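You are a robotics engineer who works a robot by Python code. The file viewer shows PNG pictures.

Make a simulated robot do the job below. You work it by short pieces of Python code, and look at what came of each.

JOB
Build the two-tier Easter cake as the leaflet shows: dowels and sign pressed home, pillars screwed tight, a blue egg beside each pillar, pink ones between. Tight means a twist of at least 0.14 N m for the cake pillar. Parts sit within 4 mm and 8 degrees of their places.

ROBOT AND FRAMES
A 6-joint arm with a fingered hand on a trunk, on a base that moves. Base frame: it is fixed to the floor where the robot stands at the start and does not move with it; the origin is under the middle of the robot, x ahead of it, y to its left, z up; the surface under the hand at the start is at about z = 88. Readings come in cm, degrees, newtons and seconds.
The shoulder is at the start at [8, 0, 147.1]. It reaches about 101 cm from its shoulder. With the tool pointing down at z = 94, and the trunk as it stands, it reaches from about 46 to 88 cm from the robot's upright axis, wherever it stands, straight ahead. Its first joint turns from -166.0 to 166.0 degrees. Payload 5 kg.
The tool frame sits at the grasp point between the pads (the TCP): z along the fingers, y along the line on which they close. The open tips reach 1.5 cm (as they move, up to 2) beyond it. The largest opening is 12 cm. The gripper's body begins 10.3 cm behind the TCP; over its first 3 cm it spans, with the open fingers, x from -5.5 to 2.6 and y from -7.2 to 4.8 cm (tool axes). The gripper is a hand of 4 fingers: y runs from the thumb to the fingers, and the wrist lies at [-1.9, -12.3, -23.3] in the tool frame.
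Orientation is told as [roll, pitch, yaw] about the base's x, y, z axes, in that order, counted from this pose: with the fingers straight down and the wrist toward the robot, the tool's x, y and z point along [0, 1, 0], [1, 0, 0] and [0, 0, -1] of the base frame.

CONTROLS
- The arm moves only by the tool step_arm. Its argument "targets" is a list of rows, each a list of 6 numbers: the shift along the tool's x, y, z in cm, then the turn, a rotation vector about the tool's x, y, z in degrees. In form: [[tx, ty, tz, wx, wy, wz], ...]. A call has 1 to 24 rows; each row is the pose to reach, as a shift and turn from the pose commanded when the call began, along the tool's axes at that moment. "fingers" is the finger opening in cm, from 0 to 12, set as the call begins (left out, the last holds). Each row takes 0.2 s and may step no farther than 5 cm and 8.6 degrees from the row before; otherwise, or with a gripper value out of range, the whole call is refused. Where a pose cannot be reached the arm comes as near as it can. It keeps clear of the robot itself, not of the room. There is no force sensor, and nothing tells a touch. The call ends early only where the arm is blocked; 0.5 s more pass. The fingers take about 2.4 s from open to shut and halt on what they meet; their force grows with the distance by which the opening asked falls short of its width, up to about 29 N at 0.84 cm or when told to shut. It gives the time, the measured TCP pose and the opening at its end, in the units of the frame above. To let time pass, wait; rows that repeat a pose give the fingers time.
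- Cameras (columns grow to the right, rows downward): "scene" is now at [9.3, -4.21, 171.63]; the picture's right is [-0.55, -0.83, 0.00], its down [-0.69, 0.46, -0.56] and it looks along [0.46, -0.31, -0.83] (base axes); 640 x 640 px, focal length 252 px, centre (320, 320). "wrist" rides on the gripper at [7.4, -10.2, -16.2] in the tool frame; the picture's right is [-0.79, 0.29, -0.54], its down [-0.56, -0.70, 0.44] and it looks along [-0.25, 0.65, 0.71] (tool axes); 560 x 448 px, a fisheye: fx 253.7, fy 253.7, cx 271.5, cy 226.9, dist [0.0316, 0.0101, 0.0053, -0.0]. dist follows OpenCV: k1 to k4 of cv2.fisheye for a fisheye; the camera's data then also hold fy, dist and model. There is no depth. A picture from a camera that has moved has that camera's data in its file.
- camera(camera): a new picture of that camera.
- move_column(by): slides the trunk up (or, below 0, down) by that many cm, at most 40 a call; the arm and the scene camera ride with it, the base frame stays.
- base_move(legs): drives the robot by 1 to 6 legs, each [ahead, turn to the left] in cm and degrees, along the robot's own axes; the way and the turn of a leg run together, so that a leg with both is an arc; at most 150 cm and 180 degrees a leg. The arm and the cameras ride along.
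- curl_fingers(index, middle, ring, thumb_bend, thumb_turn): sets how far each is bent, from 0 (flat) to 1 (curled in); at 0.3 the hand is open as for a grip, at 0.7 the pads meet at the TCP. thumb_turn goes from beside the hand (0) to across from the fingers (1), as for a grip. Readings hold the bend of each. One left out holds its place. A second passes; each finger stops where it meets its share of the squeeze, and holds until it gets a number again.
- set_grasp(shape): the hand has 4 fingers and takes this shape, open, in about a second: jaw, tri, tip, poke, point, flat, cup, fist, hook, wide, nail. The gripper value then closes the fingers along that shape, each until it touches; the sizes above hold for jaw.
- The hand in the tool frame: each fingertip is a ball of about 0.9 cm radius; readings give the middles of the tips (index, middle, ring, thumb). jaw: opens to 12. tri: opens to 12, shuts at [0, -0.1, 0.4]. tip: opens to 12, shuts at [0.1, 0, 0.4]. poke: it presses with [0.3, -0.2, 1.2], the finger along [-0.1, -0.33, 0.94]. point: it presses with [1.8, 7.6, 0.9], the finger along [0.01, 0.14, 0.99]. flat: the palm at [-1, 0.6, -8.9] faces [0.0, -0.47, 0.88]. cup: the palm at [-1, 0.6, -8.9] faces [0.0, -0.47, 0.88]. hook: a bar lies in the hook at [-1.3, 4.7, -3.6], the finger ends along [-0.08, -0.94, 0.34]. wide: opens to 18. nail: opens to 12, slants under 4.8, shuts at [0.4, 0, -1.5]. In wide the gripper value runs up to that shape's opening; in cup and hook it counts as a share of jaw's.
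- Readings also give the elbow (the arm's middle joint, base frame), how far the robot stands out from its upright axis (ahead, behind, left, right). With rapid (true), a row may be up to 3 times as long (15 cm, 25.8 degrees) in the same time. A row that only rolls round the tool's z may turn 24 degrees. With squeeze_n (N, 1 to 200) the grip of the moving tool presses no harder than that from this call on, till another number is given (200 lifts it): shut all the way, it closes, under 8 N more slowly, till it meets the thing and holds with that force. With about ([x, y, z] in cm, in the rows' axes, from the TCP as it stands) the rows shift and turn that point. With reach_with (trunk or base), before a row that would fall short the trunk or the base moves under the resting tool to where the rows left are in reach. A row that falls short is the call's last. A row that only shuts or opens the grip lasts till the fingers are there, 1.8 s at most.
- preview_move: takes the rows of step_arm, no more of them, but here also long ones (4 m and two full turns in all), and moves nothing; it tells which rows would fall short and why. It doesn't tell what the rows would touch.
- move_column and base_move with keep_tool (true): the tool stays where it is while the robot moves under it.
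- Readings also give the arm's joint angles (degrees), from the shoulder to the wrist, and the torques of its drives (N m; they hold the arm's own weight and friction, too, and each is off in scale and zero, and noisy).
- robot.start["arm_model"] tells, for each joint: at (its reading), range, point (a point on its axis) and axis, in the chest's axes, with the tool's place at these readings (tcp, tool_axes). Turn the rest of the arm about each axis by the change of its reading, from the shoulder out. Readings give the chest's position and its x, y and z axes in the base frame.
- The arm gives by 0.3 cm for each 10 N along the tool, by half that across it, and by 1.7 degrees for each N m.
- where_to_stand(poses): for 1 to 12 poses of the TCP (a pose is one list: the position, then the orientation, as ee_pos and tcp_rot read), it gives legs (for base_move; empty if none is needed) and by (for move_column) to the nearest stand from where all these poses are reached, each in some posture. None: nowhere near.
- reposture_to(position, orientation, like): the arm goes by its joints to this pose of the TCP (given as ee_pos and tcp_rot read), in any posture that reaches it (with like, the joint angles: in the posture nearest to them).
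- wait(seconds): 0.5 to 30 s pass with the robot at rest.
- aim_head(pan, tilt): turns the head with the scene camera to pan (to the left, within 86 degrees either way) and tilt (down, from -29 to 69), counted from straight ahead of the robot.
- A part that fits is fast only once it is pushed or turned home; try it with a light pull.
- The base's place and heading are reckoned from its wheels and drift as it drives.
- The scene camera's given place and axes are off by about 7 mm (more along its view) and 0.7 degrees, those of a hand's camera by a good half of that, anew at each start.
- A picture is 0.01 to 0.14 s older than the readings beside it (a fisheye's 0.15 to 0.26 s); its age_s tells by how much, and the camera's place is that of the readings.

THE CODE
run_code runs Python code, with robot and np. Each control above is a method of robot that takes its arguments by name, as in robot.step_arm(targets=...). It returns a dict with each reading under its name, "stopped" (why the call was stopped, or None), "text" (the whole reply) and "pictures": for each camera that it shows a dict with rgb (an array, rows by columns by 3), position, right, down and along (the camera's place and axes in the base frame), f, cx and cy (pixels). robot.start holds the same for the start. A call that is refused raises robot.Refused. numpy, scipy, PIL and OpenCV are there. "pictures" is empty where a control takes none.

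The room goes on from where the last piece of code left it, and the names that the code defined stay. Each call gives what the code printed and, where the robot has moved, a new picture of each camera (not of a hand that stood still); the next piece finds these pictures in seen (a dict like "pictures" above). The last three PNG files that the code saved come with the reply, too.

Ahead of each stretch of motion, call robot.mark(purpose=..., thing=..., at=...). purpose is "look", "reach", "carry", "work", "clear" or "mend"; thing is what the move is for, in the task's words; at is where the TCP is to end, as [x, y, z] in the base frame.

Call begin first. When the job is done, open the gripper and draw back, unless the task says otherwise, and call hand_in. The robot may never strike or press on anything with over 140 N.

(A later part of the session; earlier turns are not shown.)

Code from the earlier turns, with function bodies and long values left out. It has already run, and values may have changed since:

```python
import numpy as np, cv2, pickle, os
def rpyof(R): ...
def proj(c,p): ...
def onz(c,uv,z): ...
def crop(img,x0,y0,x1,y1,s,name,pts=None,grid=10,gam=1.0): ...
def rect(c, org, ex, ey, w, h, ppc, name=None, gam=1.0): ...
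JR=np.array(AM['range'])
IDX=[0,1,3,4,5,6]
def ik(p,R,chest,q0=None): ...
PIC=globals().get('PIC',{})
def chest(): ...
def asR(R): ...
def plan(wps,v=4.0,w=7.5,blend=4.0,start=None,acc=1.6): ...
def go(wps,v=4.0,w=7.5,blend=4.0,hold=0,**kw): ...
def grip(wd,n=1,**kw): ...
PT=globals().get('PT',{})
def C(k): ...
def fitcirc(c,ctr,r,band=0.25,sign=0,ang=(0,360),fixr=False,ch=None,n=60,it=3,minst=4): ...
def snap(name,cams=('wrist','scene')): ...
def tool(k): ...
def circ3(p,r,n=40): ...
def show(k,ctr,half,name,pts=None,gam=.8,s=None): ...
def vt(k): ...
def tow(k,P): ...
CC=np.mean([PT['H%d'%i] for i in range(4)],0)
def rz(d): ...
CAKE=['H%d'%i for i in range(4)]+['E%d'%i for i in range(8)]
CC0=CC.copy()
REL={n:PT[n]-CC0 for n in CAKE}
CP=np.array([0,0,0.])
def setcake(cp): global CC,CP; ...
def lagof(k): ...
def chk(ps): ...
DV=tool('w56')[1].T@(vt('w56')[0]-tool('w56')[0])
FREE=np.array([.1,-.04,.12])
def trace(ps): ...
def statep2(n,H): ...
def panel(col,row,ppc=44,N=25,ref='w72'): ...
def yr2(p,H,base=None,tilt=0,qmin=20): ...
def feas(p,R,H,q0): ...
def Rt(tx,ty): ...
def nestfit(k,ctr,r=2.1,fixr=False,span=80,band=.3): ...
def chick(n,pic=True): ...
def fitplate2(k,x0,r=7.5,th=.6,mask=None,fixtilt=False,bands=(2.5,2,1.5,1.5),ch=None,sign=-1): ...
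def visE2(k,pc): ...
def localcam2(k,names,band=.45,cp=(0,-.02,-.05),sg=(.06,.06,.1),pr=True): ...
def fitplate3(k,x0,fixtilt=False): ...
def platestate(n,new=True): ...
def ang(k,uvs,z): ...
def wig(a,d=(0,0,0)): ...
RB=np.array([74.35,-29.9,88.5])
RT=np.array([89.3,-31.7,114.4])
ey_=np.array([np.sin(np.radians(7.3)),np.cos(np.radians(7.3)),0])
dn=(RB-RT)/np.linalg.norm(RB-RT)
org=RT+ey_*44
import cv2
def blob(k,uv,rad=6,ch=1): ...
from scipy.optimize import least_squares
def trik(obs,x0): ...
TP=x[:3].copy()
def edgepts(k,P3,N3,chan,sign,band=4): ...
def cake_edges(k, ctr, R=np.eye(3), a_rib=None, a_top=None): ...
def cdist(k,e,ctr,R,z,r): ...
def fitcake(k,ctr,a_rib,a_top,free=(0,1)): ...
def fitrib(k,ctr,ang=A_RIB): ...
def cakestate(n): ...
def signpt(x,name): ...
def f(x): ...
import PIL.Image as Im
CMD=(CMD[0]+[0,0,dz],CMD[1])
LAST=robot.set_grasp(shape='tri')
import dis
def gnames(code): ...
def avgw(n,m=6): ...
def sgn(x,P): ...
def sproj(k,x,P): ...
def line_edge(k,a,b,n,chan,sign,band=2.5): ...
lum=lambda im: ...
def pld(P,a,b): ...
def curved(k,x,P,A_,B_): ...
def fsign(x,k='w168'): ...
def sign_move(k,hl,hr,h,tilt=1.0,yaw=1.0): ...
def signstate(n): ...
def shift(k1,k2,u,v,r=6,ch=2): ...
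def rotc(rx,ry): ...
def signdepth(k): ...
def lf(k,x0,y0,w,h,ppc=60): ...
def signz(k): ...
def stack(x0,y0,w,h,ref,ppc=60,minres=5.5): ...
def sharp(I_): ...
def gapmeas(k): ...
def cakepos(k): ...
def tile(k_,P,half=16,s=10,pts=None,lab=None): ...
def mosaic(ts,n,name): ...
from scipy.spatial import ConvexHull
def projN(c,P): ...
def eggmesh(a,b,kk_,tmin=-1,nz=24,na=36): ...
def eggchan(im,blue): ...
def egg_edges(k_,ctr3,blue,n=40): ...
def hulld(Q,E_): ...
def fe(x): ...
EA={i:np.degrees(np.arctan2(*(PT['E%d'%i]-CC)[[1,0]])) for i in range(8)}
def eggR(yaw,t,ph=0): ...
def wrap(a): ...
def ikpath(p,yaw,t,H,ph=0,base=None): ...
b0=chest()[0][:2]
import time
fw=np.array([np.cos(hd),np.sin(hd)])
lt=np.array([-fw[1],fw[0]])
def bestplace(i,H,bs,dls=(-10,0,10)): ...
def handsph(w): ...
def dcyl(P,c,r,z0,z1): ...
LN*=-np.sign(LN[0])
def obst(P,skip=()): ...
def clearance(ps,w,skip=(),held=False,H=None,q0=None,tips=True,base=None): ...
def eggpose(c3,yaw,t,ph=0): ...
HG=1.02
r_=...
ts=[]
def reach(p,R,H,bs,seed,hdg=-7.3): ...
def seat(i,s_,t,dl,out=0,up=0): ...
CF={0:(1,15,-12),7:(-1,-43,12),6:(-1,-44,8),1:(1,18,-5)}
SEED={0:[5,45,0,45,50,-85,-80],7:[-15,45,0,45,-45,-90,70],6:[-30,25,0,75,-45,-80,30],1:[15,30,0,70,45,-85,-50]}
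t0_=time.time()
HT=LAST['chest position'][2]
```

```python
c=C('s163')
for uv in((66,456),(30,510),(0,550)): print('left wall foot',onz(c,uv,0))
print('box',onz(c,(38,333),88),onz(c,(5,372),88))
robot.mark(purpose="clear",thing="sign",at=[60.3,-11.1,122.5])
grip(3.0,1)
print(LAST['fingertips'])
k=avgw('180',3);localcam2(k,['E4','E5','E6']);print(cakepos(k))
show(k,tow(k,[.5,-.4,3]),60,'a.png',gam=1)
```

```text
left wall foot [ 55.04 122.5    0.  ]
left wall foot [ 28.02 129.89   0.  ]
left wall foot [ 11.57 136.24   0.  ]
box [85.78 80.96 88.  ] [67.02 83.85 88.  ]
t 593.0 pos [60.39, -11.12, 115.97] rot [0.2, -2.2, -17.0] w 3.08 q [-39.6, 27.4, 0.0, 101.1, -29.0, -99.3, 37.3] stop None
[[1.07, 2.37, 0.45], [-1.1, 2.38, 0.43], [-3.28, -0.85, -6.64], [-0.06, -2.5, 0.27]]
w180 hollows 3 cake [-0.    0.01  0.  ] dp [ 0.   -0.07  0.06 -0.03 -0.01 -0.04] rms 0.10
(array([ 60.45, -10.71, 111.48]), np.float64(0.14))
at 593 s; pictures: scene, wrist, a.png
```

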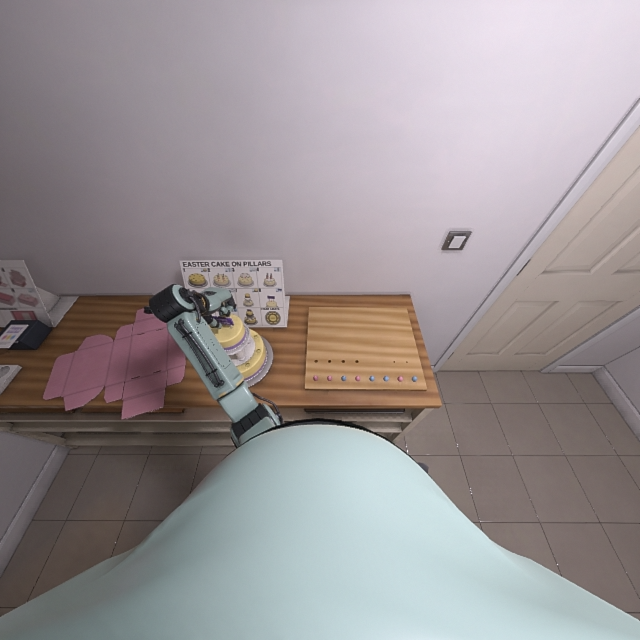

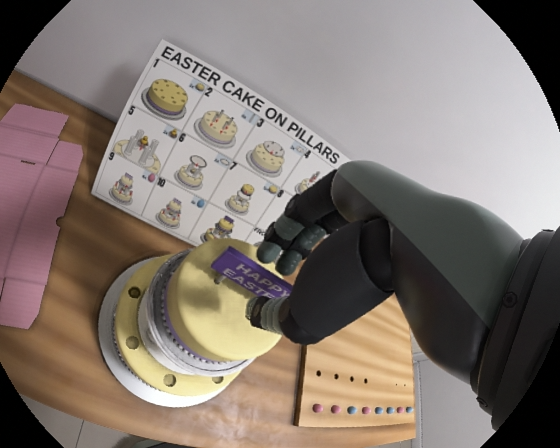

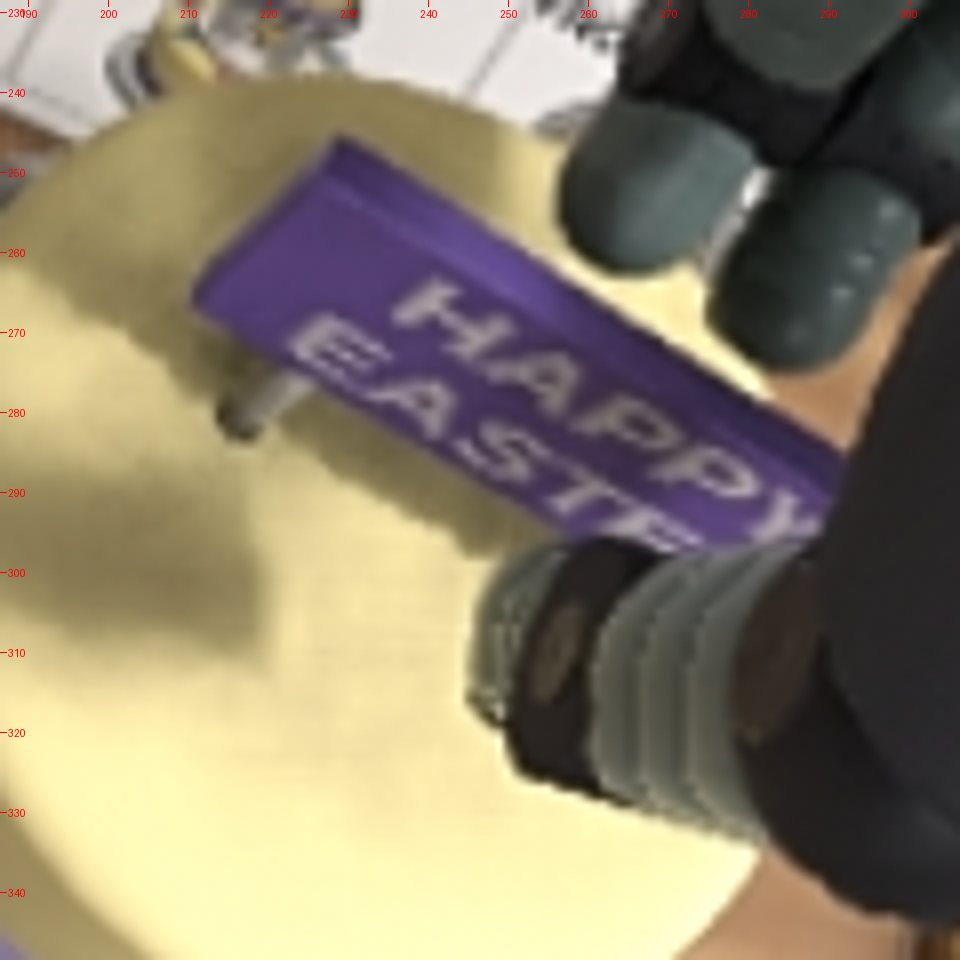

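```python
wps=[(CMD[0]+[0,0,4.2],CMD[1]),(np.array([56,-13.5,121.5]),asR(0))]
ps=plan(wps,v=2.5,w=6,blend=1.5);chk(ps);print([tuple(float(v) for v in p.round(1)) for p,R in ps])
go(wps,v=2.5,w=6,blend=1.5,hold=0)
snap('181');k='w181';localcam2(k,visE2(k,TP));print(cakepos(k))
show(k,np.array([60.4,-10.7,112]),75,'a.png',gam=1)
```

```text
rows 6 err 0.00 step 5 margin 7 [ -35.   26.    0.  117.  -17. -108.   18.]
[(60.6, -11.1, 117.5), (60.5, -11.1, 119.7), (59.5, -11.7, 120.8), (58.0, -12.4, 121.1), (56.6, -13.2, 121.4), (56.0, -13.5, 121.5)]
t 594.6 pos [55.77, -13.62, 121.33] rot [-0.1, -0.2, 0.1] w 3.08 q [-35.5, 25.3, 0.0, 117.1, -17.7, -107.8, 17.6] stop None
w181 hollows 3 cake [-0.05 -0.01 -0.06] dp [ 0.12 -0.02  0.01 -0.01 -0.07  0.01] rms 0.06
(array([ 60.41, -10.71, 111.48]), np.float64(0.11))
at 595 s; pictures: scene, wrist, a.png
```

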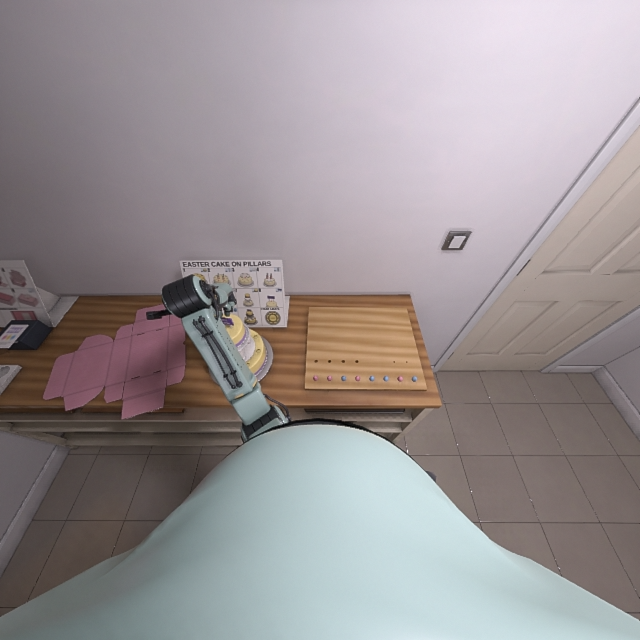

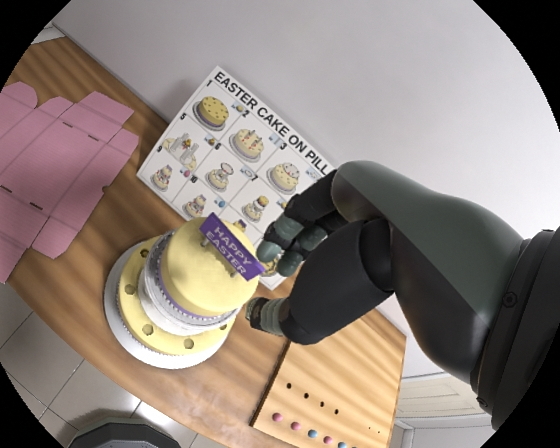

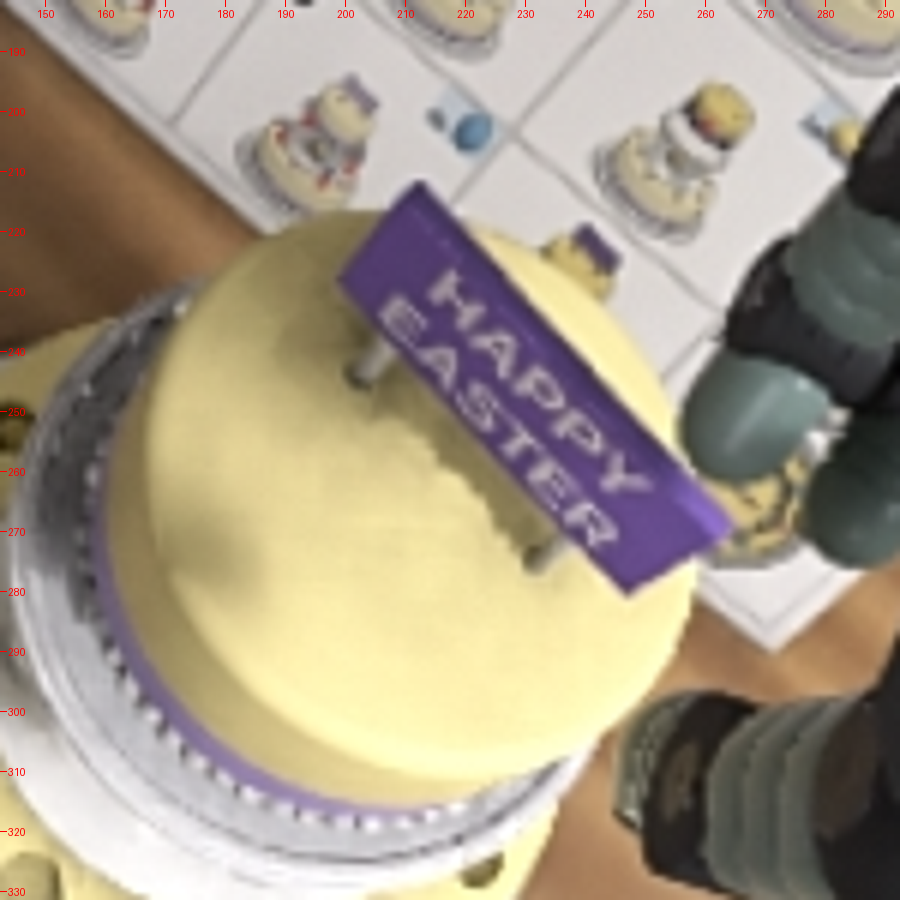

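```python
L_=onz(C(k),[202.6,243.6],111.48);R_=onz(C(k),[231.9,274.7],111.48);print(L_,R_,np.linalg.norm(L_-R_),np.degrees(np.arctan2(*(L_-R_)[[1,0]])))
u_=(L_-R_)/np.linalg.norm(L_-R_);n_=np.array([u_[1],-u_[0],0]);c_=(L_+R_)/2
for nm,uv,sd in(('FLb',(198.5,228.3),-1),('FRb',(247.3,281),-1),('BLt',(212.3,211.3),1),('BRt',(265.3,269.5),1)):
    print(nm,least_squares(lambda y:np.array(proj(C(k),c_+n_*sd*.255+u_*y[0]+[0,0,y[1]]))-uv,[0,3.]).x)
SAVE={'PT':{n_:np.array(v_,float).copy() for n_,v_ in PT.items()},'CC':CC.copy(),'CC0':np.array(CC0).copy(),'CP':np.array(CP).copy(),'TP':TP.copy(),'RB':RB.copy()}
print(CC0,CP,CAKE if len(str(CAKE))<400 else type(CAKE),list(REL)[:14] if isinstance(REL,dict) else REL)
bs=b0+lt*28.5+fw*3.5;dv=bs-b0;turn=np.degrees(np.arctan2(dv[1],dv[0]))+7.3;print(bs,turn,np.linalg.norm(dv))
dis.dis(setcake)
```

```text
[ 61.12  -8.32 111.48] [ 59.78 -13.16 111.48] 5.018049431623269 74.5419244672831
FLb [3.94 2.01]
FRb [-4.05  1.89]
BLt [3.96 5.3 ]
BRt [-4.11  5.12]
[ 60.38 -10.61  96.62] [-0.05 -0.01 -0.06] ['H0', 'H1', 'H2', 'H3', 'E0', 'E1', 'E2', 'E3', 'E4', 'E5', 'E6', 'E7'] ['H0', 'H1', 'H2', 'H3', 'E0', 'E1', 'E2', 'E3', 'E4', 'E5', 'E6', 'E7']
[ 3.27 -7.95] 82.99873244250466 28.71410803072246
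  7           RESUME                   0

  9           LOAD_GLOBAL              0 (np)
              LOAD_ATTR                3 (array + NULL|self)
              LOAD_FAST                0 (cp)
              LOAD_GLOBAL              4 (float)
              CALL                     2
              STORE_GLOBAL             3 (CP)
              LOAD_GLOBAL              8 (CC0)
              LOAD_FAST                0 (cp)
              LOAD_CONST               1 (0)
              BINARY_SUBSCR
              LOAD_FAST                0 (cp)
              LOAD_CONST               2 (1)
              BINARY_SUBSCR
              LOAD_CONST               1 (0)
              BUILD_LIST               3
              BINARY_OP                0 (+)
              STORE_GLOBAL             5 (CC)

 10           LOAD_GLOBAL             12 (CAKE)
              GET_ITER
      L1:     FOR_ITER                41 (to L2)
              STORE_FAST               1 (n)
              LOAD_GLOBAL             10 (CC)
              LOAD_GLOBAL             15 (rz + NULL)
              LOAD_FAST                0 (cp)
              LOAD_CONST               3 (2)
              BINARY_SUBSCR
              CALL                     1
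              LOAD_GLOBAL             16 (REL)
              LOAD_FAST                1 (n)
              BINARY_SUBSCR
              BINARY_OP                4 (@)
              BINARY_OP                0 (+)
              LOAD_GLOBAL             18 (PT)
              LOAD_FAST                1 (n)
              STORE_SUBSCR
              JUMP_BACKWARD           43 (to L1)
      L2:     END_FOR
              POP_TOP
              RETURN_CONST             0 (None)
at 595 s; pictures: none, as the robot has not moved
```

```python
robot.mark(purpose="reach",thing="pink egg",at=[47.6,-39.9,90.8])
c_before=chest()
LAST=robot.base_move(legs=[[0,83.0],[28.7,0],[0,-83.0]]);print(LAST['stopped']);print(LAST['text'])
c_after=chest()
dRb=c_after[1]@c_before[1].T;CMD=(c_after[0]+dRb@(CMD[0]-c_before[0]),dRb@CMD[1]);print(CMD[0],rpyof(CMD[1]))
snap('182');k='w182'
pts=[projN(C(k),circ3(PT['E%d'%i],.86,20)) for i in range(8)]+[projN(C(k),circ3(np.array([60.42,-10.71,111.2]),6,60)),projN(C(k),np.array([PT['e%d'%i] for i in range(8)]))]
show(k,np.array([60,-15,100]),130,'a.png',pts=pts)
```

```text
None
clock: 604.8
ee_pos: [65.67, 9.83, 121.31]
tcp_rot: [-0.1, -0.2, -3.0]
gripper_width: 3.08
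shape: tri
bend: [0.59, 0.6, 0.95, 0.59, 1.0]
fingertips: [[1.07, 2.37, 0.45], [-1.1, 2.38, 0.43], [-3.29, -0.82, -6.6], [-0.06, -2.5, 0.27]]
joint angles: [-35.5, 25.3, 0.0, 117.1, -17.7, -108.0, 17.7]
joint torques: [-0.01, 19.53, -1.92, 8.03, -0.2, 0.85, -0.08]
elbow: [31.81, -1.48, 119.95]
trunk travel left (down, up): [-83.1, 0.9]
robot x, y, heading: [5.07, -9.03, -9.9]
stands out: [63.7, 29.6, 37.0, 33.8]
chest position: [4.95, -9.45, 155.15]
chest axes: [[0.9851, -0.1722, -0.0002], [0.1722, 0.9851, 0.0002], [0.0001, -0.0002, 1.0]]
head pan, tilt: [0.0, 52.0]
[ 65.83   9.84 121.39] [ 0.01  0.01 -2.87]
at 605 s; pictures: scene, wrist, a.png
```

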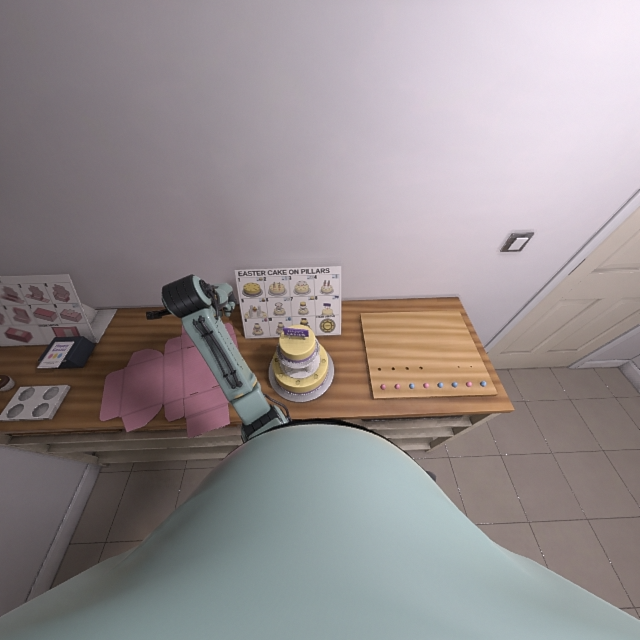

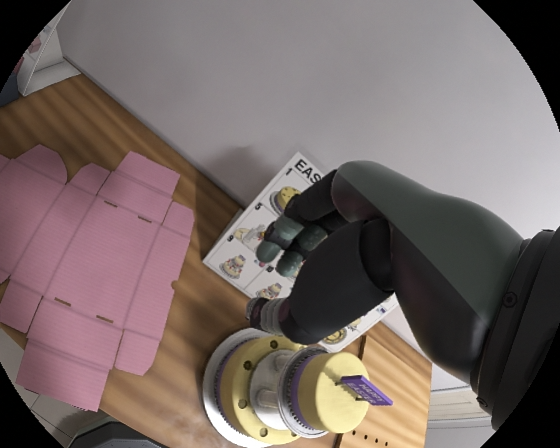

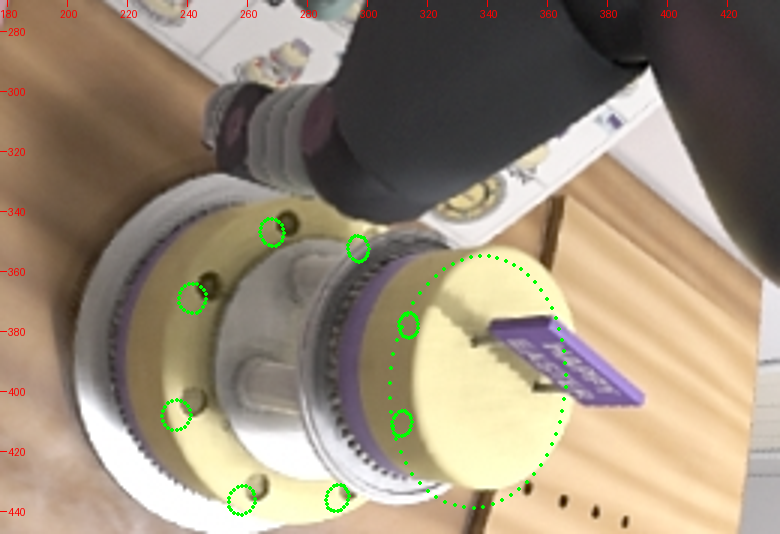

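```python
print({n_:np.round(v_,2).tolist() for n_,v_ in PT.items() if n_[0] not in 'EeH'})
k=avgw('182',4)
guess={'E7':(273.5,344),'E6':(247,365),'E5':(242,403.5),'E4':(263.5,432)}
OBS2=[]
for n_,uv in guess.items():
    c0_=onz(C(k),uv,96.62);r_=fitcirc(C(k),c0_,.86,band=.35,fixr=True);print(n_,c0_-PT[n_],[np.round(v_,2) if np.size(v_)<5 else np.shape(v_) for v_ in r_])
crop(C(k)['rgb'],335,415,400,448,14,'a.png')
crop(C('s182')['rgb'],360,355,500,400,8,'b.png')
```

```text
{'d0': [54.99, -40.91, 96.23], 'd1': [54.26, -46.41, 96.24], 'd2': [53.5, -51.86, 96.24], 'd3': [52.76, -57.31, 96.24], 'h0': [69.5, -78.51, 95.78], 'h1': [64.59, -77.85, 95.77], 'head': [76.3, -68.0, 94.34], 'pA': [49.92, -52.81, 97.17], 'pB': [49.94, -66.42, 97.16], 'pC': [55.17, -75.95, 97.16], 'pD': [79.58, -50.89, 97.15], 'tc': [83.87, -40.92, 89.55], 'tc2': [44.22, -35.47, 89.55], 'tc3': [37.85, -80.9, 89.55], 'g0': [61.04, -8.44, 111.48], 'g1': [59.81, -13.3, 111.48]}
Traceback (most recent call last):
  File "code267", line 6, in <module>
    c0_=onz(C(k),uv,96.62);r_=fitcirc(C(k),c0_,.86,band=.35,fixr=True);print(n_,c0_-PT[n_],[np.round(v_,2) if np.size(v_)<5 else np.shape(v_) for v_ in r_])
                                                                                            ~~~~~~~~^^^^^^
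numpy._core._exceptions._UFuncNoLoopError: ufunc 'multiply' did not contain a loop with signature matching types (dtype('<U1'), dtype('float64')) -> None
at 605 s; pictures: none, as the robot has not moved
```

```python
print(type(r_),{n_:(v_ if np.size(v_)<5 else np.shape(v_)) for n_,v_ in r_.items()} if isinstance(r_,dict) else r_)
crop(C(k)['rgb'],335,415,400,448,14,'a.png')
crop(C('s182')['rgb'],360,355,500,400,8,'b.png')
print([k_ for k_ in PIC if k_[0]=='s'][-16:])
```

```text
<class 'dict'> {'c': array([68.66, -6.73, 96.62]), 'r': 0.86, 'uv': array([273.44, 344.03]), 'e': (60, 2), 'mad': np.float64(0.02373162588480565), 'n': np.int64(60)}
['s167', 's168', 's169', 's170', 's171', 's172', 's173', 's174', 's175', 's176', 's177', 's178', 's179', 's180', 's181', 's182']
at 605 s; pictures: a.png, b.png
```

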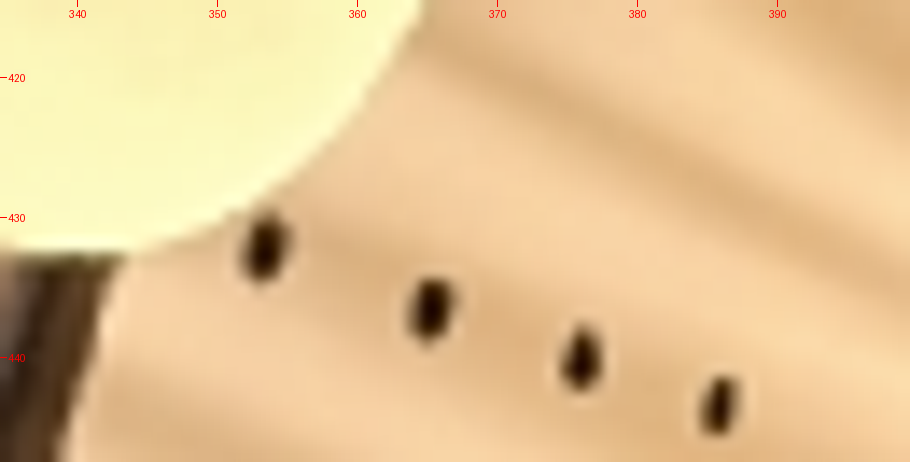

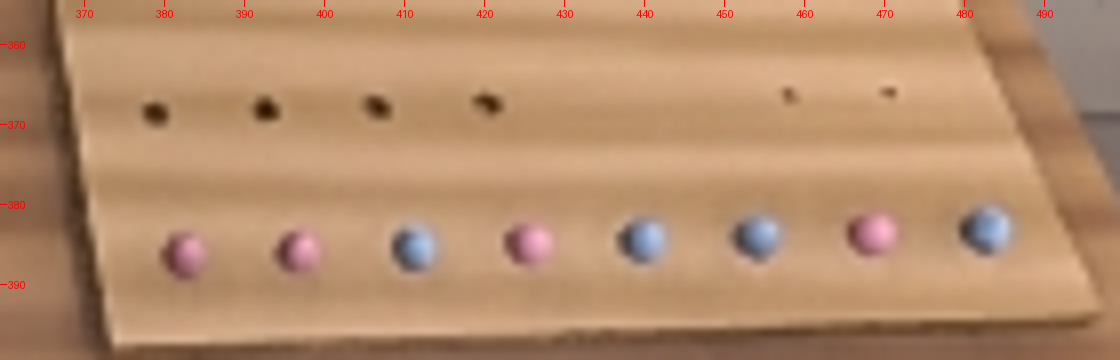

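```python
pairs=[]
for n_,uv in guess.items():
    r_=fitcirc(C(k),onz(C(k),uv,96.62),.86,band=.35,fixr=True);pairs.append((n_,PT[n_].copy(),r_['c'],.08));
for i,uv in enumerate([(353.4,432.3),(365.3,436.5),(376,440.2),(385.8,443.4)]):
    P=np.r_[PT['d%d'%i][:2],89.53];old=onz(C('w181'),blob('w181',proj(C('w181'),P),4)[0],89.53);new=onz(C(k),blob(k,uv,3)[0],89.53);pairs.append(('d%d'%i,old,new,.25))
def eggc(k_,uv,blue,rad=5):
    I_=eggchan(C(k_)['rgb'],blue);u,v=int(round(uv[0])),int(round(uv[1]));W_=I_[v-rad:v+rad+1,u-rad:u+rad+1];w=np.clip(W_-np.median(W_)-.3*(W_.max()-np.median(W_)),0,None);yy,xx=np.mgrid[-rad:rad+1,-rad:rad+1]
    return np.array([u+(w*xx).sum()/w.sum(),v+(w*yy).sum()/w.sum()])
su=[(382.6,386.3),(397,385.9),(411.2,385.5),(425.6,385),(439.8,384.5),(454,384),(468.4,383.7),(482.8,383.2)]
for i in range(8):
    bl=i in(2,4,5,7);old=onz(C('s181'),eggc('s181',proj(C('s181'),PT['e%d'%i]),bl),90.3);new=onz(C('s182'),eggc('s182',su[i],bl),90.3);pairs.append(('e%d'%i,old,new,.25))
piv=np.array([60.38,-10.61,0])
def TW(P,x): return (np.array(P,float)-piv)@rz(x[2]).T+piv+[x[0],x[1],0]
s=least_squares(lambda x:np.concatenate([(TW(o,x)-n)[:2]/sg_ for _,o,n,sg_ in pairs]),[0,0,0]);XW=s.x;print(XW)
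for n_,o,n,sg_ in pairs: print(n_,(n-o)[:2].round(2),(n-TW(o,XW))[:2].round(2))
```

```text
[ 0.92 -0.81 -0.65]
E7 [ 0.93 -0.91] [-0.05 -0.02]
E6 [ 1.03 -0.82] [0.01 0.01]
E5 [ 1.02 -0.77] [ 0.01 -0.01]
E4 [ 0.95 -0.73] [ 0.01 -0.01]
d0 [ 0.48 -0.88] [-0.09 -0.13]
d1 [ 0.39 -0.84] [-0.13 -0.1 ]
d2 [ 0.31 -0.8 ] [-0.15 -0.07]
d3 [ 0.22 -0.83] [-0.17 -0.11]
e0 [ 0.64 -0.49] [0.05 0.17]
e1 [ 0.58 -0.49] [0.05 0.17]
e2 [ 0.56 -0.57] [0.09 0.08]
e3 [ 0.51 -0.55] [0.1  0.09]
e4 [ 0.41 -0.57] [0.07 0.07]
e5 [ 0.39 -0.62] [0.1 0. ]
e6 [ 0.28 -0.52] [0.05 0.09]
e7 [ 0.24 -0.62] [ 0.07 -0.01]
at 605 s; pictures: none, as the robot has not moved
```

```python
for n_ in list(PT): PT[n_]=TW(PT[n_],XW)
CC0=TW(CC0,XW);CC=TW(CC,XW);TP=TW(TP,XW);RB=TW(RB,XW);RT=TW(RT,XW);org=TW(org,XW);ey_=rz(XW[2])@ey_;dn=rz(XW[2])@dn;LN=rz(XW[2])@LN
for n_ in REL: REL[n_]=rz(XW[2])@REL[n_]
setcake([0,-.02,-.05])
EGGS={('e%d'%i):np.r_[PT['e%d'%i][:2],89.53] for i in range(8)}
EA={i:np.degrees(np.arctan2(*(PT['E%d'%i]-CC)[[1,0]])) for i in range(8)}
localcam2('w182',['E4','E5','E6','E7']);print(CC,{i:round(EA[i],1) for i in EA})
HT=chest()[0][2];bs=chest()[0][:2]
def handsph(w):
    h=w/2+.9;S=[(.1,h,.42,.9),(.3,h+1.1,-1.4,1.05),(.5,h+1.8,-2.7,1.1),(.75,min(h+2.4,6.5),-4,1.15),(1.1,4.3,-6,1.3),(1.4,3.8,-8,1.5),
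       (.1,-h,.35,.9),(.1,-h-.9,-1.6,1.15),(.2,-h-1.8,-4,1.35),(.3,-4.2,-6.5,1.9),(.3,-4.3,-9.5,2.4),
       (-1.15,2.3,-2.35,1.1),(-1.15,3.2,-5,1.15),(-1.15,-.3,-3.7,1.05),(-3.35,2.3,-2.35,1.15),(-3.4,2.9,-3.7,1.15),(-3.45,3.2,-5,1.2),(-3.6,3.4,-6.5,1.3),(-3.35,-.3,-3.7,1.1),(-3.35,-.7,-5.8,1.1),(-3.35,1,-3,1.1),
       (-4.2,3,-8.8,1.8),(-4.2,0,-10.8,1.8),(-4,-3,-12.5,2),(-3.6,-5.2,-13.5,2.2),(.8,0,-11.5,2.1),(.5,-5,-12.5,2.3),(-1.7,-6.5,-16,5),(7.4,-10.2,-16.2,3),(8,-11.8,-18,3),(4,-10,-18.5,2.5),(-1.9,-12.3,-23.3,6)]
    return np.array(S)
CFG={0:(1,16,-10),1:(1,18,-5),2:(1,18,0),3:(1,18,0),4:(-1,-45,0),5:(-1,-45,0),6:(-1,-45,5),7:(-1,-43,12)}
QS={}
for i,cf in CFG.items():
    p,R=seat(i,*cf);yaw=wrap(EA[i]+90*cf[0]-15)+15+cf[2];q=SEED[i] if i in SEED else ikpath(p,yaw,cf[1],HT)[1]
    print('E%d yaw %.0f'%(i,yaw),end=' ');QS[i]=clearance([seat(i,*cf,o_,u_) for o_,u_ in((0,0),(0,.7),(0,1.2),(.7,1.7),(1.5,2.2))],2.9,q0=q)
```

```text
w182 hollows 4 cake [-0.01 -0.03 -0.06] dp [ 0.02  0.01  0.04  0.   -0.03  0.01] rms 0.10
[ 61.29 -11.45  96.62] {0: np.float64(-12.5), 1: np.float64(-57.6), 2: np.float64(-102.7), 3: np.float64(-147.7), 4: np.float64(167.4), 5: np.float64(122.4), 6: np.float64(77.4), 7: np.float64(32.4)}
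E0 yaw 67 margin 18 step 3 [  6.  43.   0.  44.  39. -96. -77.] [('base', (0.1, 0, 0)), ('stud', (0.29, 0, 6)), ('plate', (1.15, 2, 9)), ('pill', (2.59, 2, 7)), ('top', (2.6, 2, 9)), ('sign', (3.47, 2, 28))]
E1 yaw 27 margin 25 step 1 [ 16.  22.   0.  80.  39. -90. -43.] [('base', (0.1, 0, 0)), ('stud', (0.48, 0, 6)), ('plate', (1.68, 2, 9)), ('pill', (1.87, 0, 6)), ('top', (3.13, 2, 9)), ('sign', (4.51, 2, 28))]
E2 yaw -13 margin 37 step 1 [ 18.  -1.   0. 110.  24. -76.  -8.] [('base', (0.1, 0, 0)), ('stud', (0.64, 0, 0)), ('plate', (1.7, 0, 5)), ('pill', (2.99, 2, 0)), ('top', (3.12, 0, 5)), ('sign', (5.15, 0, 28))]
E3 yaw -58 margin 22 step 2 [ -8. -17.   0. 125. -22. -74.  62.] [('base', (0.1, 0, 0)), ('stud', (0.67, 0, 0)), ('plate', (1.73, 0, 5)), ('pill', (2.04, 0, 0)), ('top', (3.15, 2, 5)), ('sign', (5.17, 2, 28))]
E4 yaw 77 margin 25 step 2 [   9.  -23.    0.  122.   46.  -67. -118.] [('base', (0.11, 0, 0)), ('plate', (0.6, 2, 20)), ('stud', (0.67, 0, 0)), ('top', (1.84, 2, 20)), ('pill', (2.3, 0, 14)), ('sign', (7.03, 2, 21))]
E5 yaw 32 margin 31 step 2 [-40. -13.   0. 116. -39. -61. -11.] [('base', (0.11, 0, 0)), ('plate', (0.59, 2, 20)), ('stud', (0.66, 0, 0)), ('pill', (1.27, 0, 20)), ('top', (1.83, 2, 20)), ('sign', (7.02, 2, 21))]
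E6 yaw -8 margin 25 step 1 [-43.  15.   0.  84. -55. -90.  20.] [('base', (0.11, 0, 0)), ('stud', (0.52, 0, 6)), ('plate', (0.64, 2, 18)), ('top', (1.91, 2, 20)), ('pill', (2.49, 2, 14)), ('sign', (7.19, 2, 21))]
E7 yaw -46 margin 15 step 3 [-32.  44.   0.  36. -51. -99.  53.] [('base', (0.11, 0, 0)), ('stud', (0.26, 0, 6)), ('plate', (0.46, 2, 18)), ('pill', (1.32, 0, 20)), ('top', (1.85, 2, 18)), ('sign', (7.04, 2, 19))]
at 605 s; pictures: none, as the robot has not moved
```

```python
LAST=robot.set_grasp(shape='tip');print(LAST['fingertips'])
def egg3(e_,up=0): return np.r_[PT[e_][:2],89.53+HG+up]
def cmdof(pose): return (pose[0]+FREE,pose[1])
YP,TT=30,-45
wps=[(np.array([49,-2,117.]),eggR(5,-8)),(np.array([44,-24,105.]),eggR(18,-28)),cmdof(eggpose(egg3('e0',4.5),YP,TT)),cmdof(eggpose(egg3('e0',1.5),YP,TT))]
ps=plan(wps,v=4,w=7.5,blend=4);print(len(ps));clearance(ps[:8],12);clearance(ps,3.6,skip=('e0',));print(robot.preview_move.__doc__ if 0 else '')
```

```text
[[0.06, 6.53, 0.34], [-1.19, -0.33, -5.25], [-3.29, -0.82, -6.6], [0.01, -6.84, 0.31]]
20
margin -99 step 6 [ -23.   -9.    0.  147.  -13. -101.   -6.] [('top', (2.31, 7, 0)), ('sign', (2.95, 7, 2)), ('plate', (7.32, 7, 0)), ('pill', (8.26, 7, 0)), ('wall', (14.32, 0, 2)), ('stud', (15.51, 7, 0))]
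margin -99 step 12 [  43.  -13.    0.  102.   43.  -50. -115.] [('tray', (1.73, 19, 0)), ('e1', (2.89, 19, 6)), ('top', (3.81, 9, 2)), ('sign', (4.86, 8, 3)), ('plate', (5.73, 9, 0)), ('pill', (7.21, 10, 1))]
at 606 s; pictures: scene, wrist
```

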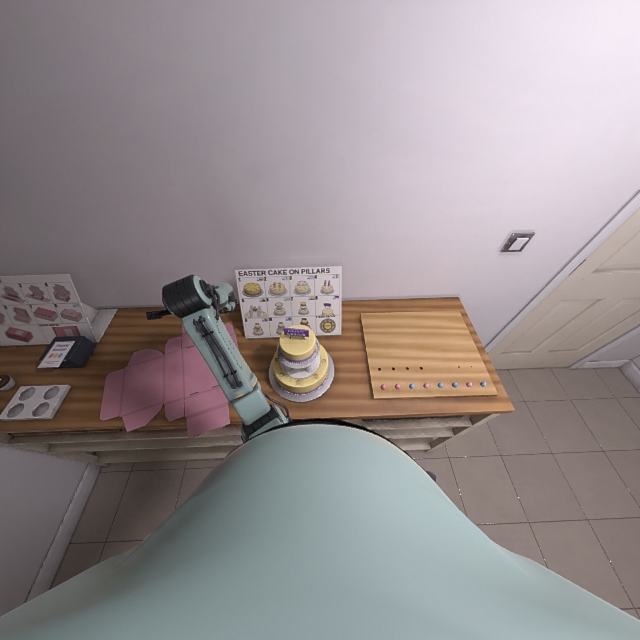

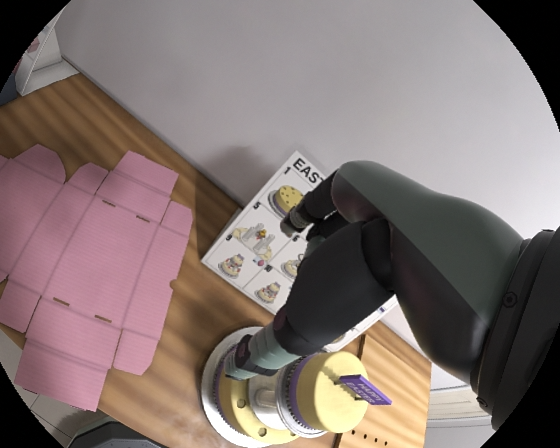

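```python
for w1,w2 in(((65,-18,121.),(57,-38,113.)),((66,-20,120.5),(58,-40,111.)),((67,-16,120.5),(60,-38,112.))):
    wps=[(np.array(w1),eggR(-8,0)),(np.array(w2),eggR(5,-15)),cmdof(eggpose(egg3('e0',5),YP,TT)),cmdof(eggpose(egg3('e0',1.5),YP,TT))]
    ps=plan(wps,v=4,w=7.5,blend=4);print(len(ps));clearance(ps[:9],12);clearance(ps,3.6,skip=('e0',))
trace(ps)
```

```text
21
margin 6 step 6 [   5.   19.    0.  125.    4. -107.   -8.] [('sign', (3.01, 6, 6)), ('top', (7.84, 8, 6)), ('plate', (13.0, 8, 6)), ('wall', (13.39, 0, 2)), ('pill', (14.21, 8, 6)), ('leaf', (19.32, 8, 1))]
margin 6 step 17 [  43.  -13.    0.  102.   43.  -50. -115.] [('tray', (1.73, 20, 0)), ('e1', (2.89, 20, 6)), ('sign', (3.01, 6, 6)), ('top', (7.59, 8, 6)), ('e2', (7.75, 20, 6)), ('plate', (12.61, 9, 6))]
22
margin 6 step 5 [   5.   20.    0.  122.    4. -106.   -5.] [('sign', (2.65, 6, 6)), ('top', (7.53, 8, 6)), ('plate', (13.01, 8, 6)), ('wall', (13.24, 6, 2)), ('pill', (14.28, 8, 6)), ('leaf', (17.92, 8, 1))]
margin 6 step 16 [  43.  -13.    0.  102.   43.  -50. -115.] [('tray', (1.73, 21, 0)), ('sign', (2.65, 6, 6)), ('e1', (2.89, 21, 6)), ('top', (7.62, 8, 6)), ('e2', (7.75, 21, 6)), ('plate', (12.5, 9, 6))]
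21
margin 7 step 6 [   4.   19.    0.  122.    3. -103.   -8.] [('sign', (2.0, 7, 6)), ('top', (6.47, 8, 6)), ('plate', (11.76, 8, 6)), ('wall', (12.37, 6, 2)), ('pill', (13.16, 8, 6)), ('leaf', (17.32, 8, 1))]
margin 7 step 18 [  43.  -13.    0.  102.   43.  -50. -115.] [('tray', (1.73, 20, 0)), ('sign', (2.39, 7, 6)), ('e1', (2.89, 20, 6)), ('top', (6.51, 8, 6)), ('e2', (7.75, 20, 6)), ('plate', (11.49, 9, 6))]
[ 65.89   8.58 121.34] -3 [ -34.   25.  117.  -17. -108.   17.] 0.00
[ 66.02   5.79 121.25] -4 [ -31.   24.  119.  -15. -108.   15.] 0.00
[ 66.19   1.92 121.11] -4 [ -26.   23.  121.  -13. -108.   12.] 0.00
[ 66.37  -1.99 120.98] -5 [ -21.   22.  122.  -10. -108.   10.] 0.00
[ 66.54  -5.9  120.85] -6 [ -16.   22.  123.   -7. -108.    7.] 0.00
[ 66.72  -9.82 120.71] -7 [ -10.   21.  123.   -5. -107.    5.] 0.00
[ 66.84 -13.73 120.52] -8 [  -5.   21.  122.   -2. -107.    2.] 0.00
[ 66.4  -17.54 119.79] -7 [  -1.   21.  122.    1. -106.   -2.] 0.00
[ 65.38 -21.1  118.53] -5 [   4.   19.  122.    3. -103.   -8.] 0.00
[ 64.26 -24.61 117.17] -3 [   8.   17.  122.    5. -101.  -15.] 0.00
[ 63.15 -28.11 115.82] -1 [ 13.  16. 121.   7. -99. -21.] 0.00
[ 62.03 -31.62 114.47] 1 [ 17.  15. 119.   9. -96. -28.] 0.00
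[ 60.9  -35.11 113.09] 3 [ 22.  14. 117.  11. -94. -34.] 0.00
[ 59.25 -37.68 110.96] 6 [ 25.  11. 116.  13. -89. -42.] 0.00
[ 57.18 -38.58 108.2 ] 11 [ 28.   6. 117.  15. -82. -52.] 0.00
[ 54.94 -39.03 105.18] 16 [ 30.  -0. 117.  18. -74. -63.] 0.00
[ 52.7  -39.49 102.16] 20 [ 34.  -6. 116.  23. -66. -76.] 0.00
[ 50.47 -39.95  99.14] 25 [ 38. -10. 113.  31. -59. -91.] 0.00
[ 48.48 -40.35  96.12] 30 [  42.  -13.  109.   40.  -54. -109.] 0.00
[ 48.16 -40.42  93.59] 30 [  43.  -13.  104.   42.  -51. -114.] 0.00
[ 48.16 -40.42  92.52] 30 [  43.  -13.  102.   43.  -50. -115.] 0.00
at 606 s; pictures: none, as the robot has not moved
```

```python
wps=[(np.array([65,-18,121.2]),eggR(-3,-3)),(np.array([57,-37,112.5]),eggR(12,-22)),cmdof(eggpose(egg3('e0',5),YP,TT)),cmdof(eggpose(egg3('e0',1.4),YP,TT))]
ps=plan(wps,v=4,w=6.5,blend=4);print(len(ps));clearance(ps[:9],12);clearance(ps,3.6,skip=('e0',))
go(wps,v=4,w=6.5,blend=4,hold=2,fingers=3.0,squeeze_n=5)
k=avgw('183',4);print(tool(k)[0],LAST['fingertips'])
EM=eggmesh(.95,1.45,.03,-.3)
def eggsil(k_,c3):
    Q=projN(C(k_),EM+c3);return Q[ConvexHull(Q).vertices]
def ballsil(k_,Pt,r_=.9):
    Pc=tow(k_,np.array(Pt)-DV);d_=Pc-C(k_)['position'];d_/=np.linalg.norm(d_);u_=np.cross(d_,[0,0,1]);u_/=np.linalg.norm(u_);v_=np.cross(d_,u_);th=np.linspace(0,6.28,30)[:,None]
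    return projN(C(k_),Pc+r_*(u_*np.cos(th)+v_*np.sin(th)))
show(k,egg3('e0',.5),50,'a.png',gam=1,pts=[eggsil(k,np.r_[PT['e%d'%i][:2],89.93]) for i in range(3)]+[ballsil(k,LAST['fingertips'][j]) for j in(0,3)])
```

```text
21
margin 6 step 6 [   3.   19.    0.  126.    3. -107.  -12.] [('sign', (3.18, 6, 6)), ('top', (8.0, 8, 6)), ('plate', (13.31, 8, 6)), ('wall', (13.39, 0, 2)), ('pill', (14.47, 8, 6)), ('leaf', (19.45, 8, 1))]
margin 6 step 16 [  43.  -13.    0.  102.   44.  -50. -116.] [('tray', (1.63, 20, 0)), ('e1', (2.86, 20, 6)), ('sign', (3.09, 7, 6)), ('top', (7.7, 8, 6)), ('e2', (7.73, 20, 6)), ('plate', (12.55, 9, 6))]
t 612.7 pos [48.01, -40.56, 92.57] rot [-45.2, 0.2, 29.9] w 2.77 q [43.7, -13.3, 0.0, 102.5, 43.8, -50.4, -116.2] stop None
[ 47.96 -40.48  92.58] [[0.11, 2.42, 0.5], [-1.19, -0.45, -5.48], [-3.29, -0.82, -6.6], [-0.02, -2.46, 0.44]]
at 613 s; pictures: scene, wrist, a.png
```

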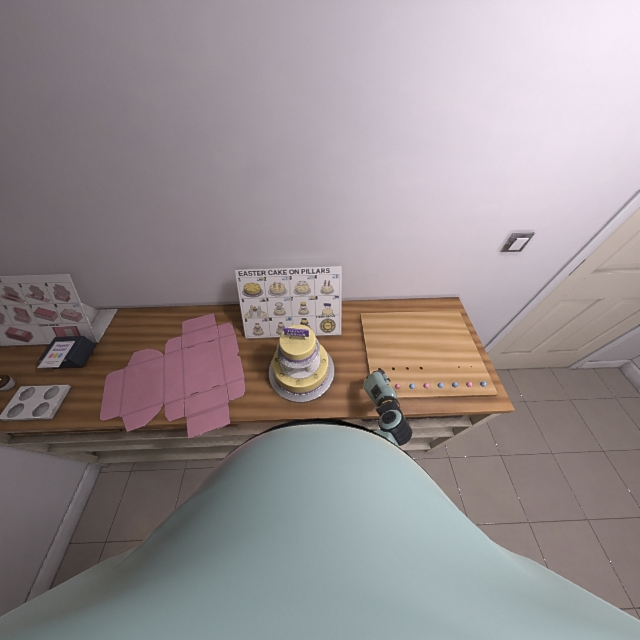

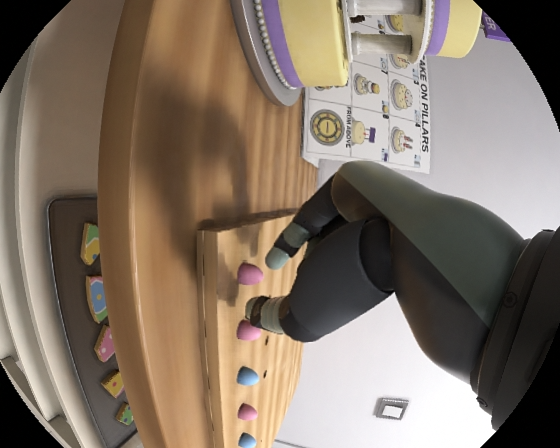

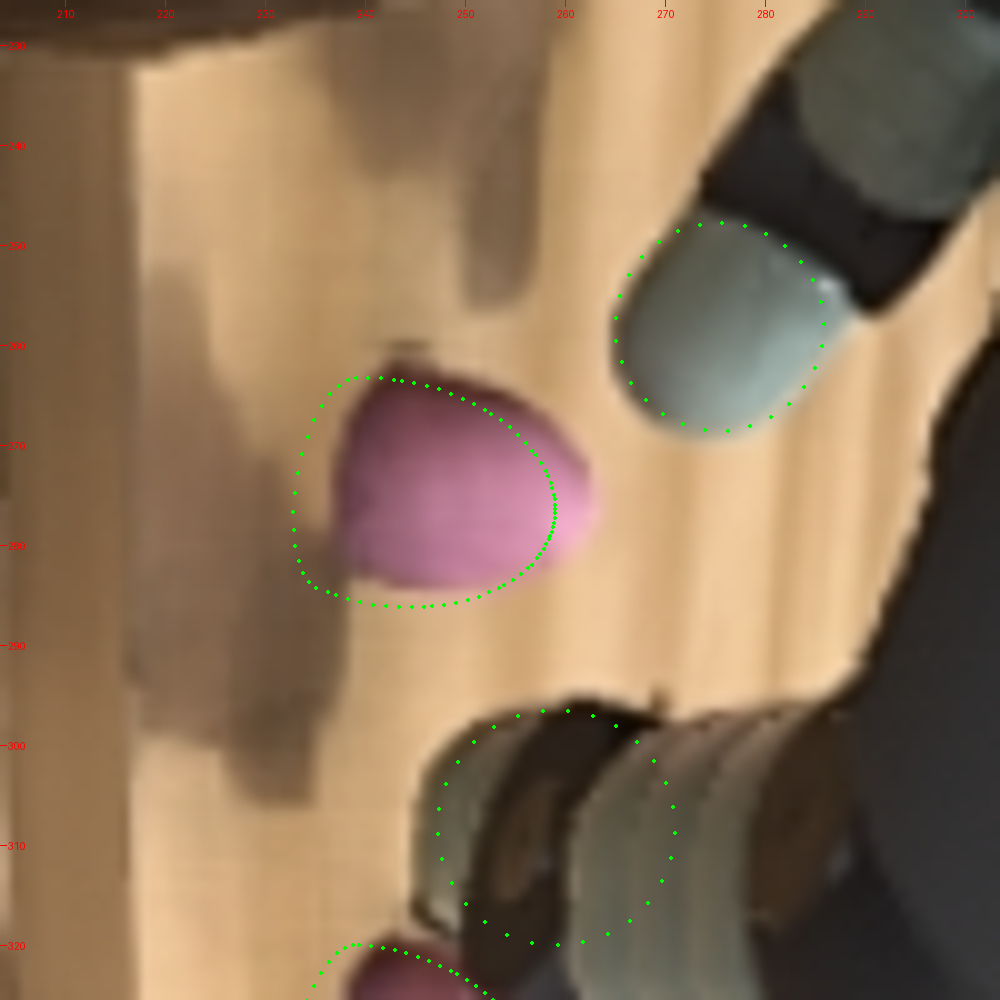

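```python
im=C(k)['rgb'];Im.fromarray(np.rot90(cv2.resize(im[220:448,185:300],None,fx=5.5,fy=5.5,interpolation=cv2.INTER_CUBIC))).save('a.png')
Im.fromarray(np.rot90(cv2.resize(im[0:180,225:520],None,fx=4.2,fy=4.2,interpolation=cv2.INTER_CUBIC))).save('b.png')
Im.fromarray(np.rot90(cv2.resize(im[252:296,228:272],None,fx=22,fy=22,interpolation=cv2.INTER_CUBIC))).save('c.png')
print(C(k)['position'],PIC[k]['ee'],PIC[k]['rpy'],rpyof(vt(k)[1]),CMD[0],rpyof(CMD[1]))
```

```text
[ 30.97 -31.12  98.66] [ 48.01 -40.56  92.57] [-45.2   0.2  29.9] [-45.4   0.3  30.1] [ 48.16 -40.42  92.42] [-45.   0.  30.]
at 613 s; pictures: a.png, b.png, c.png
```

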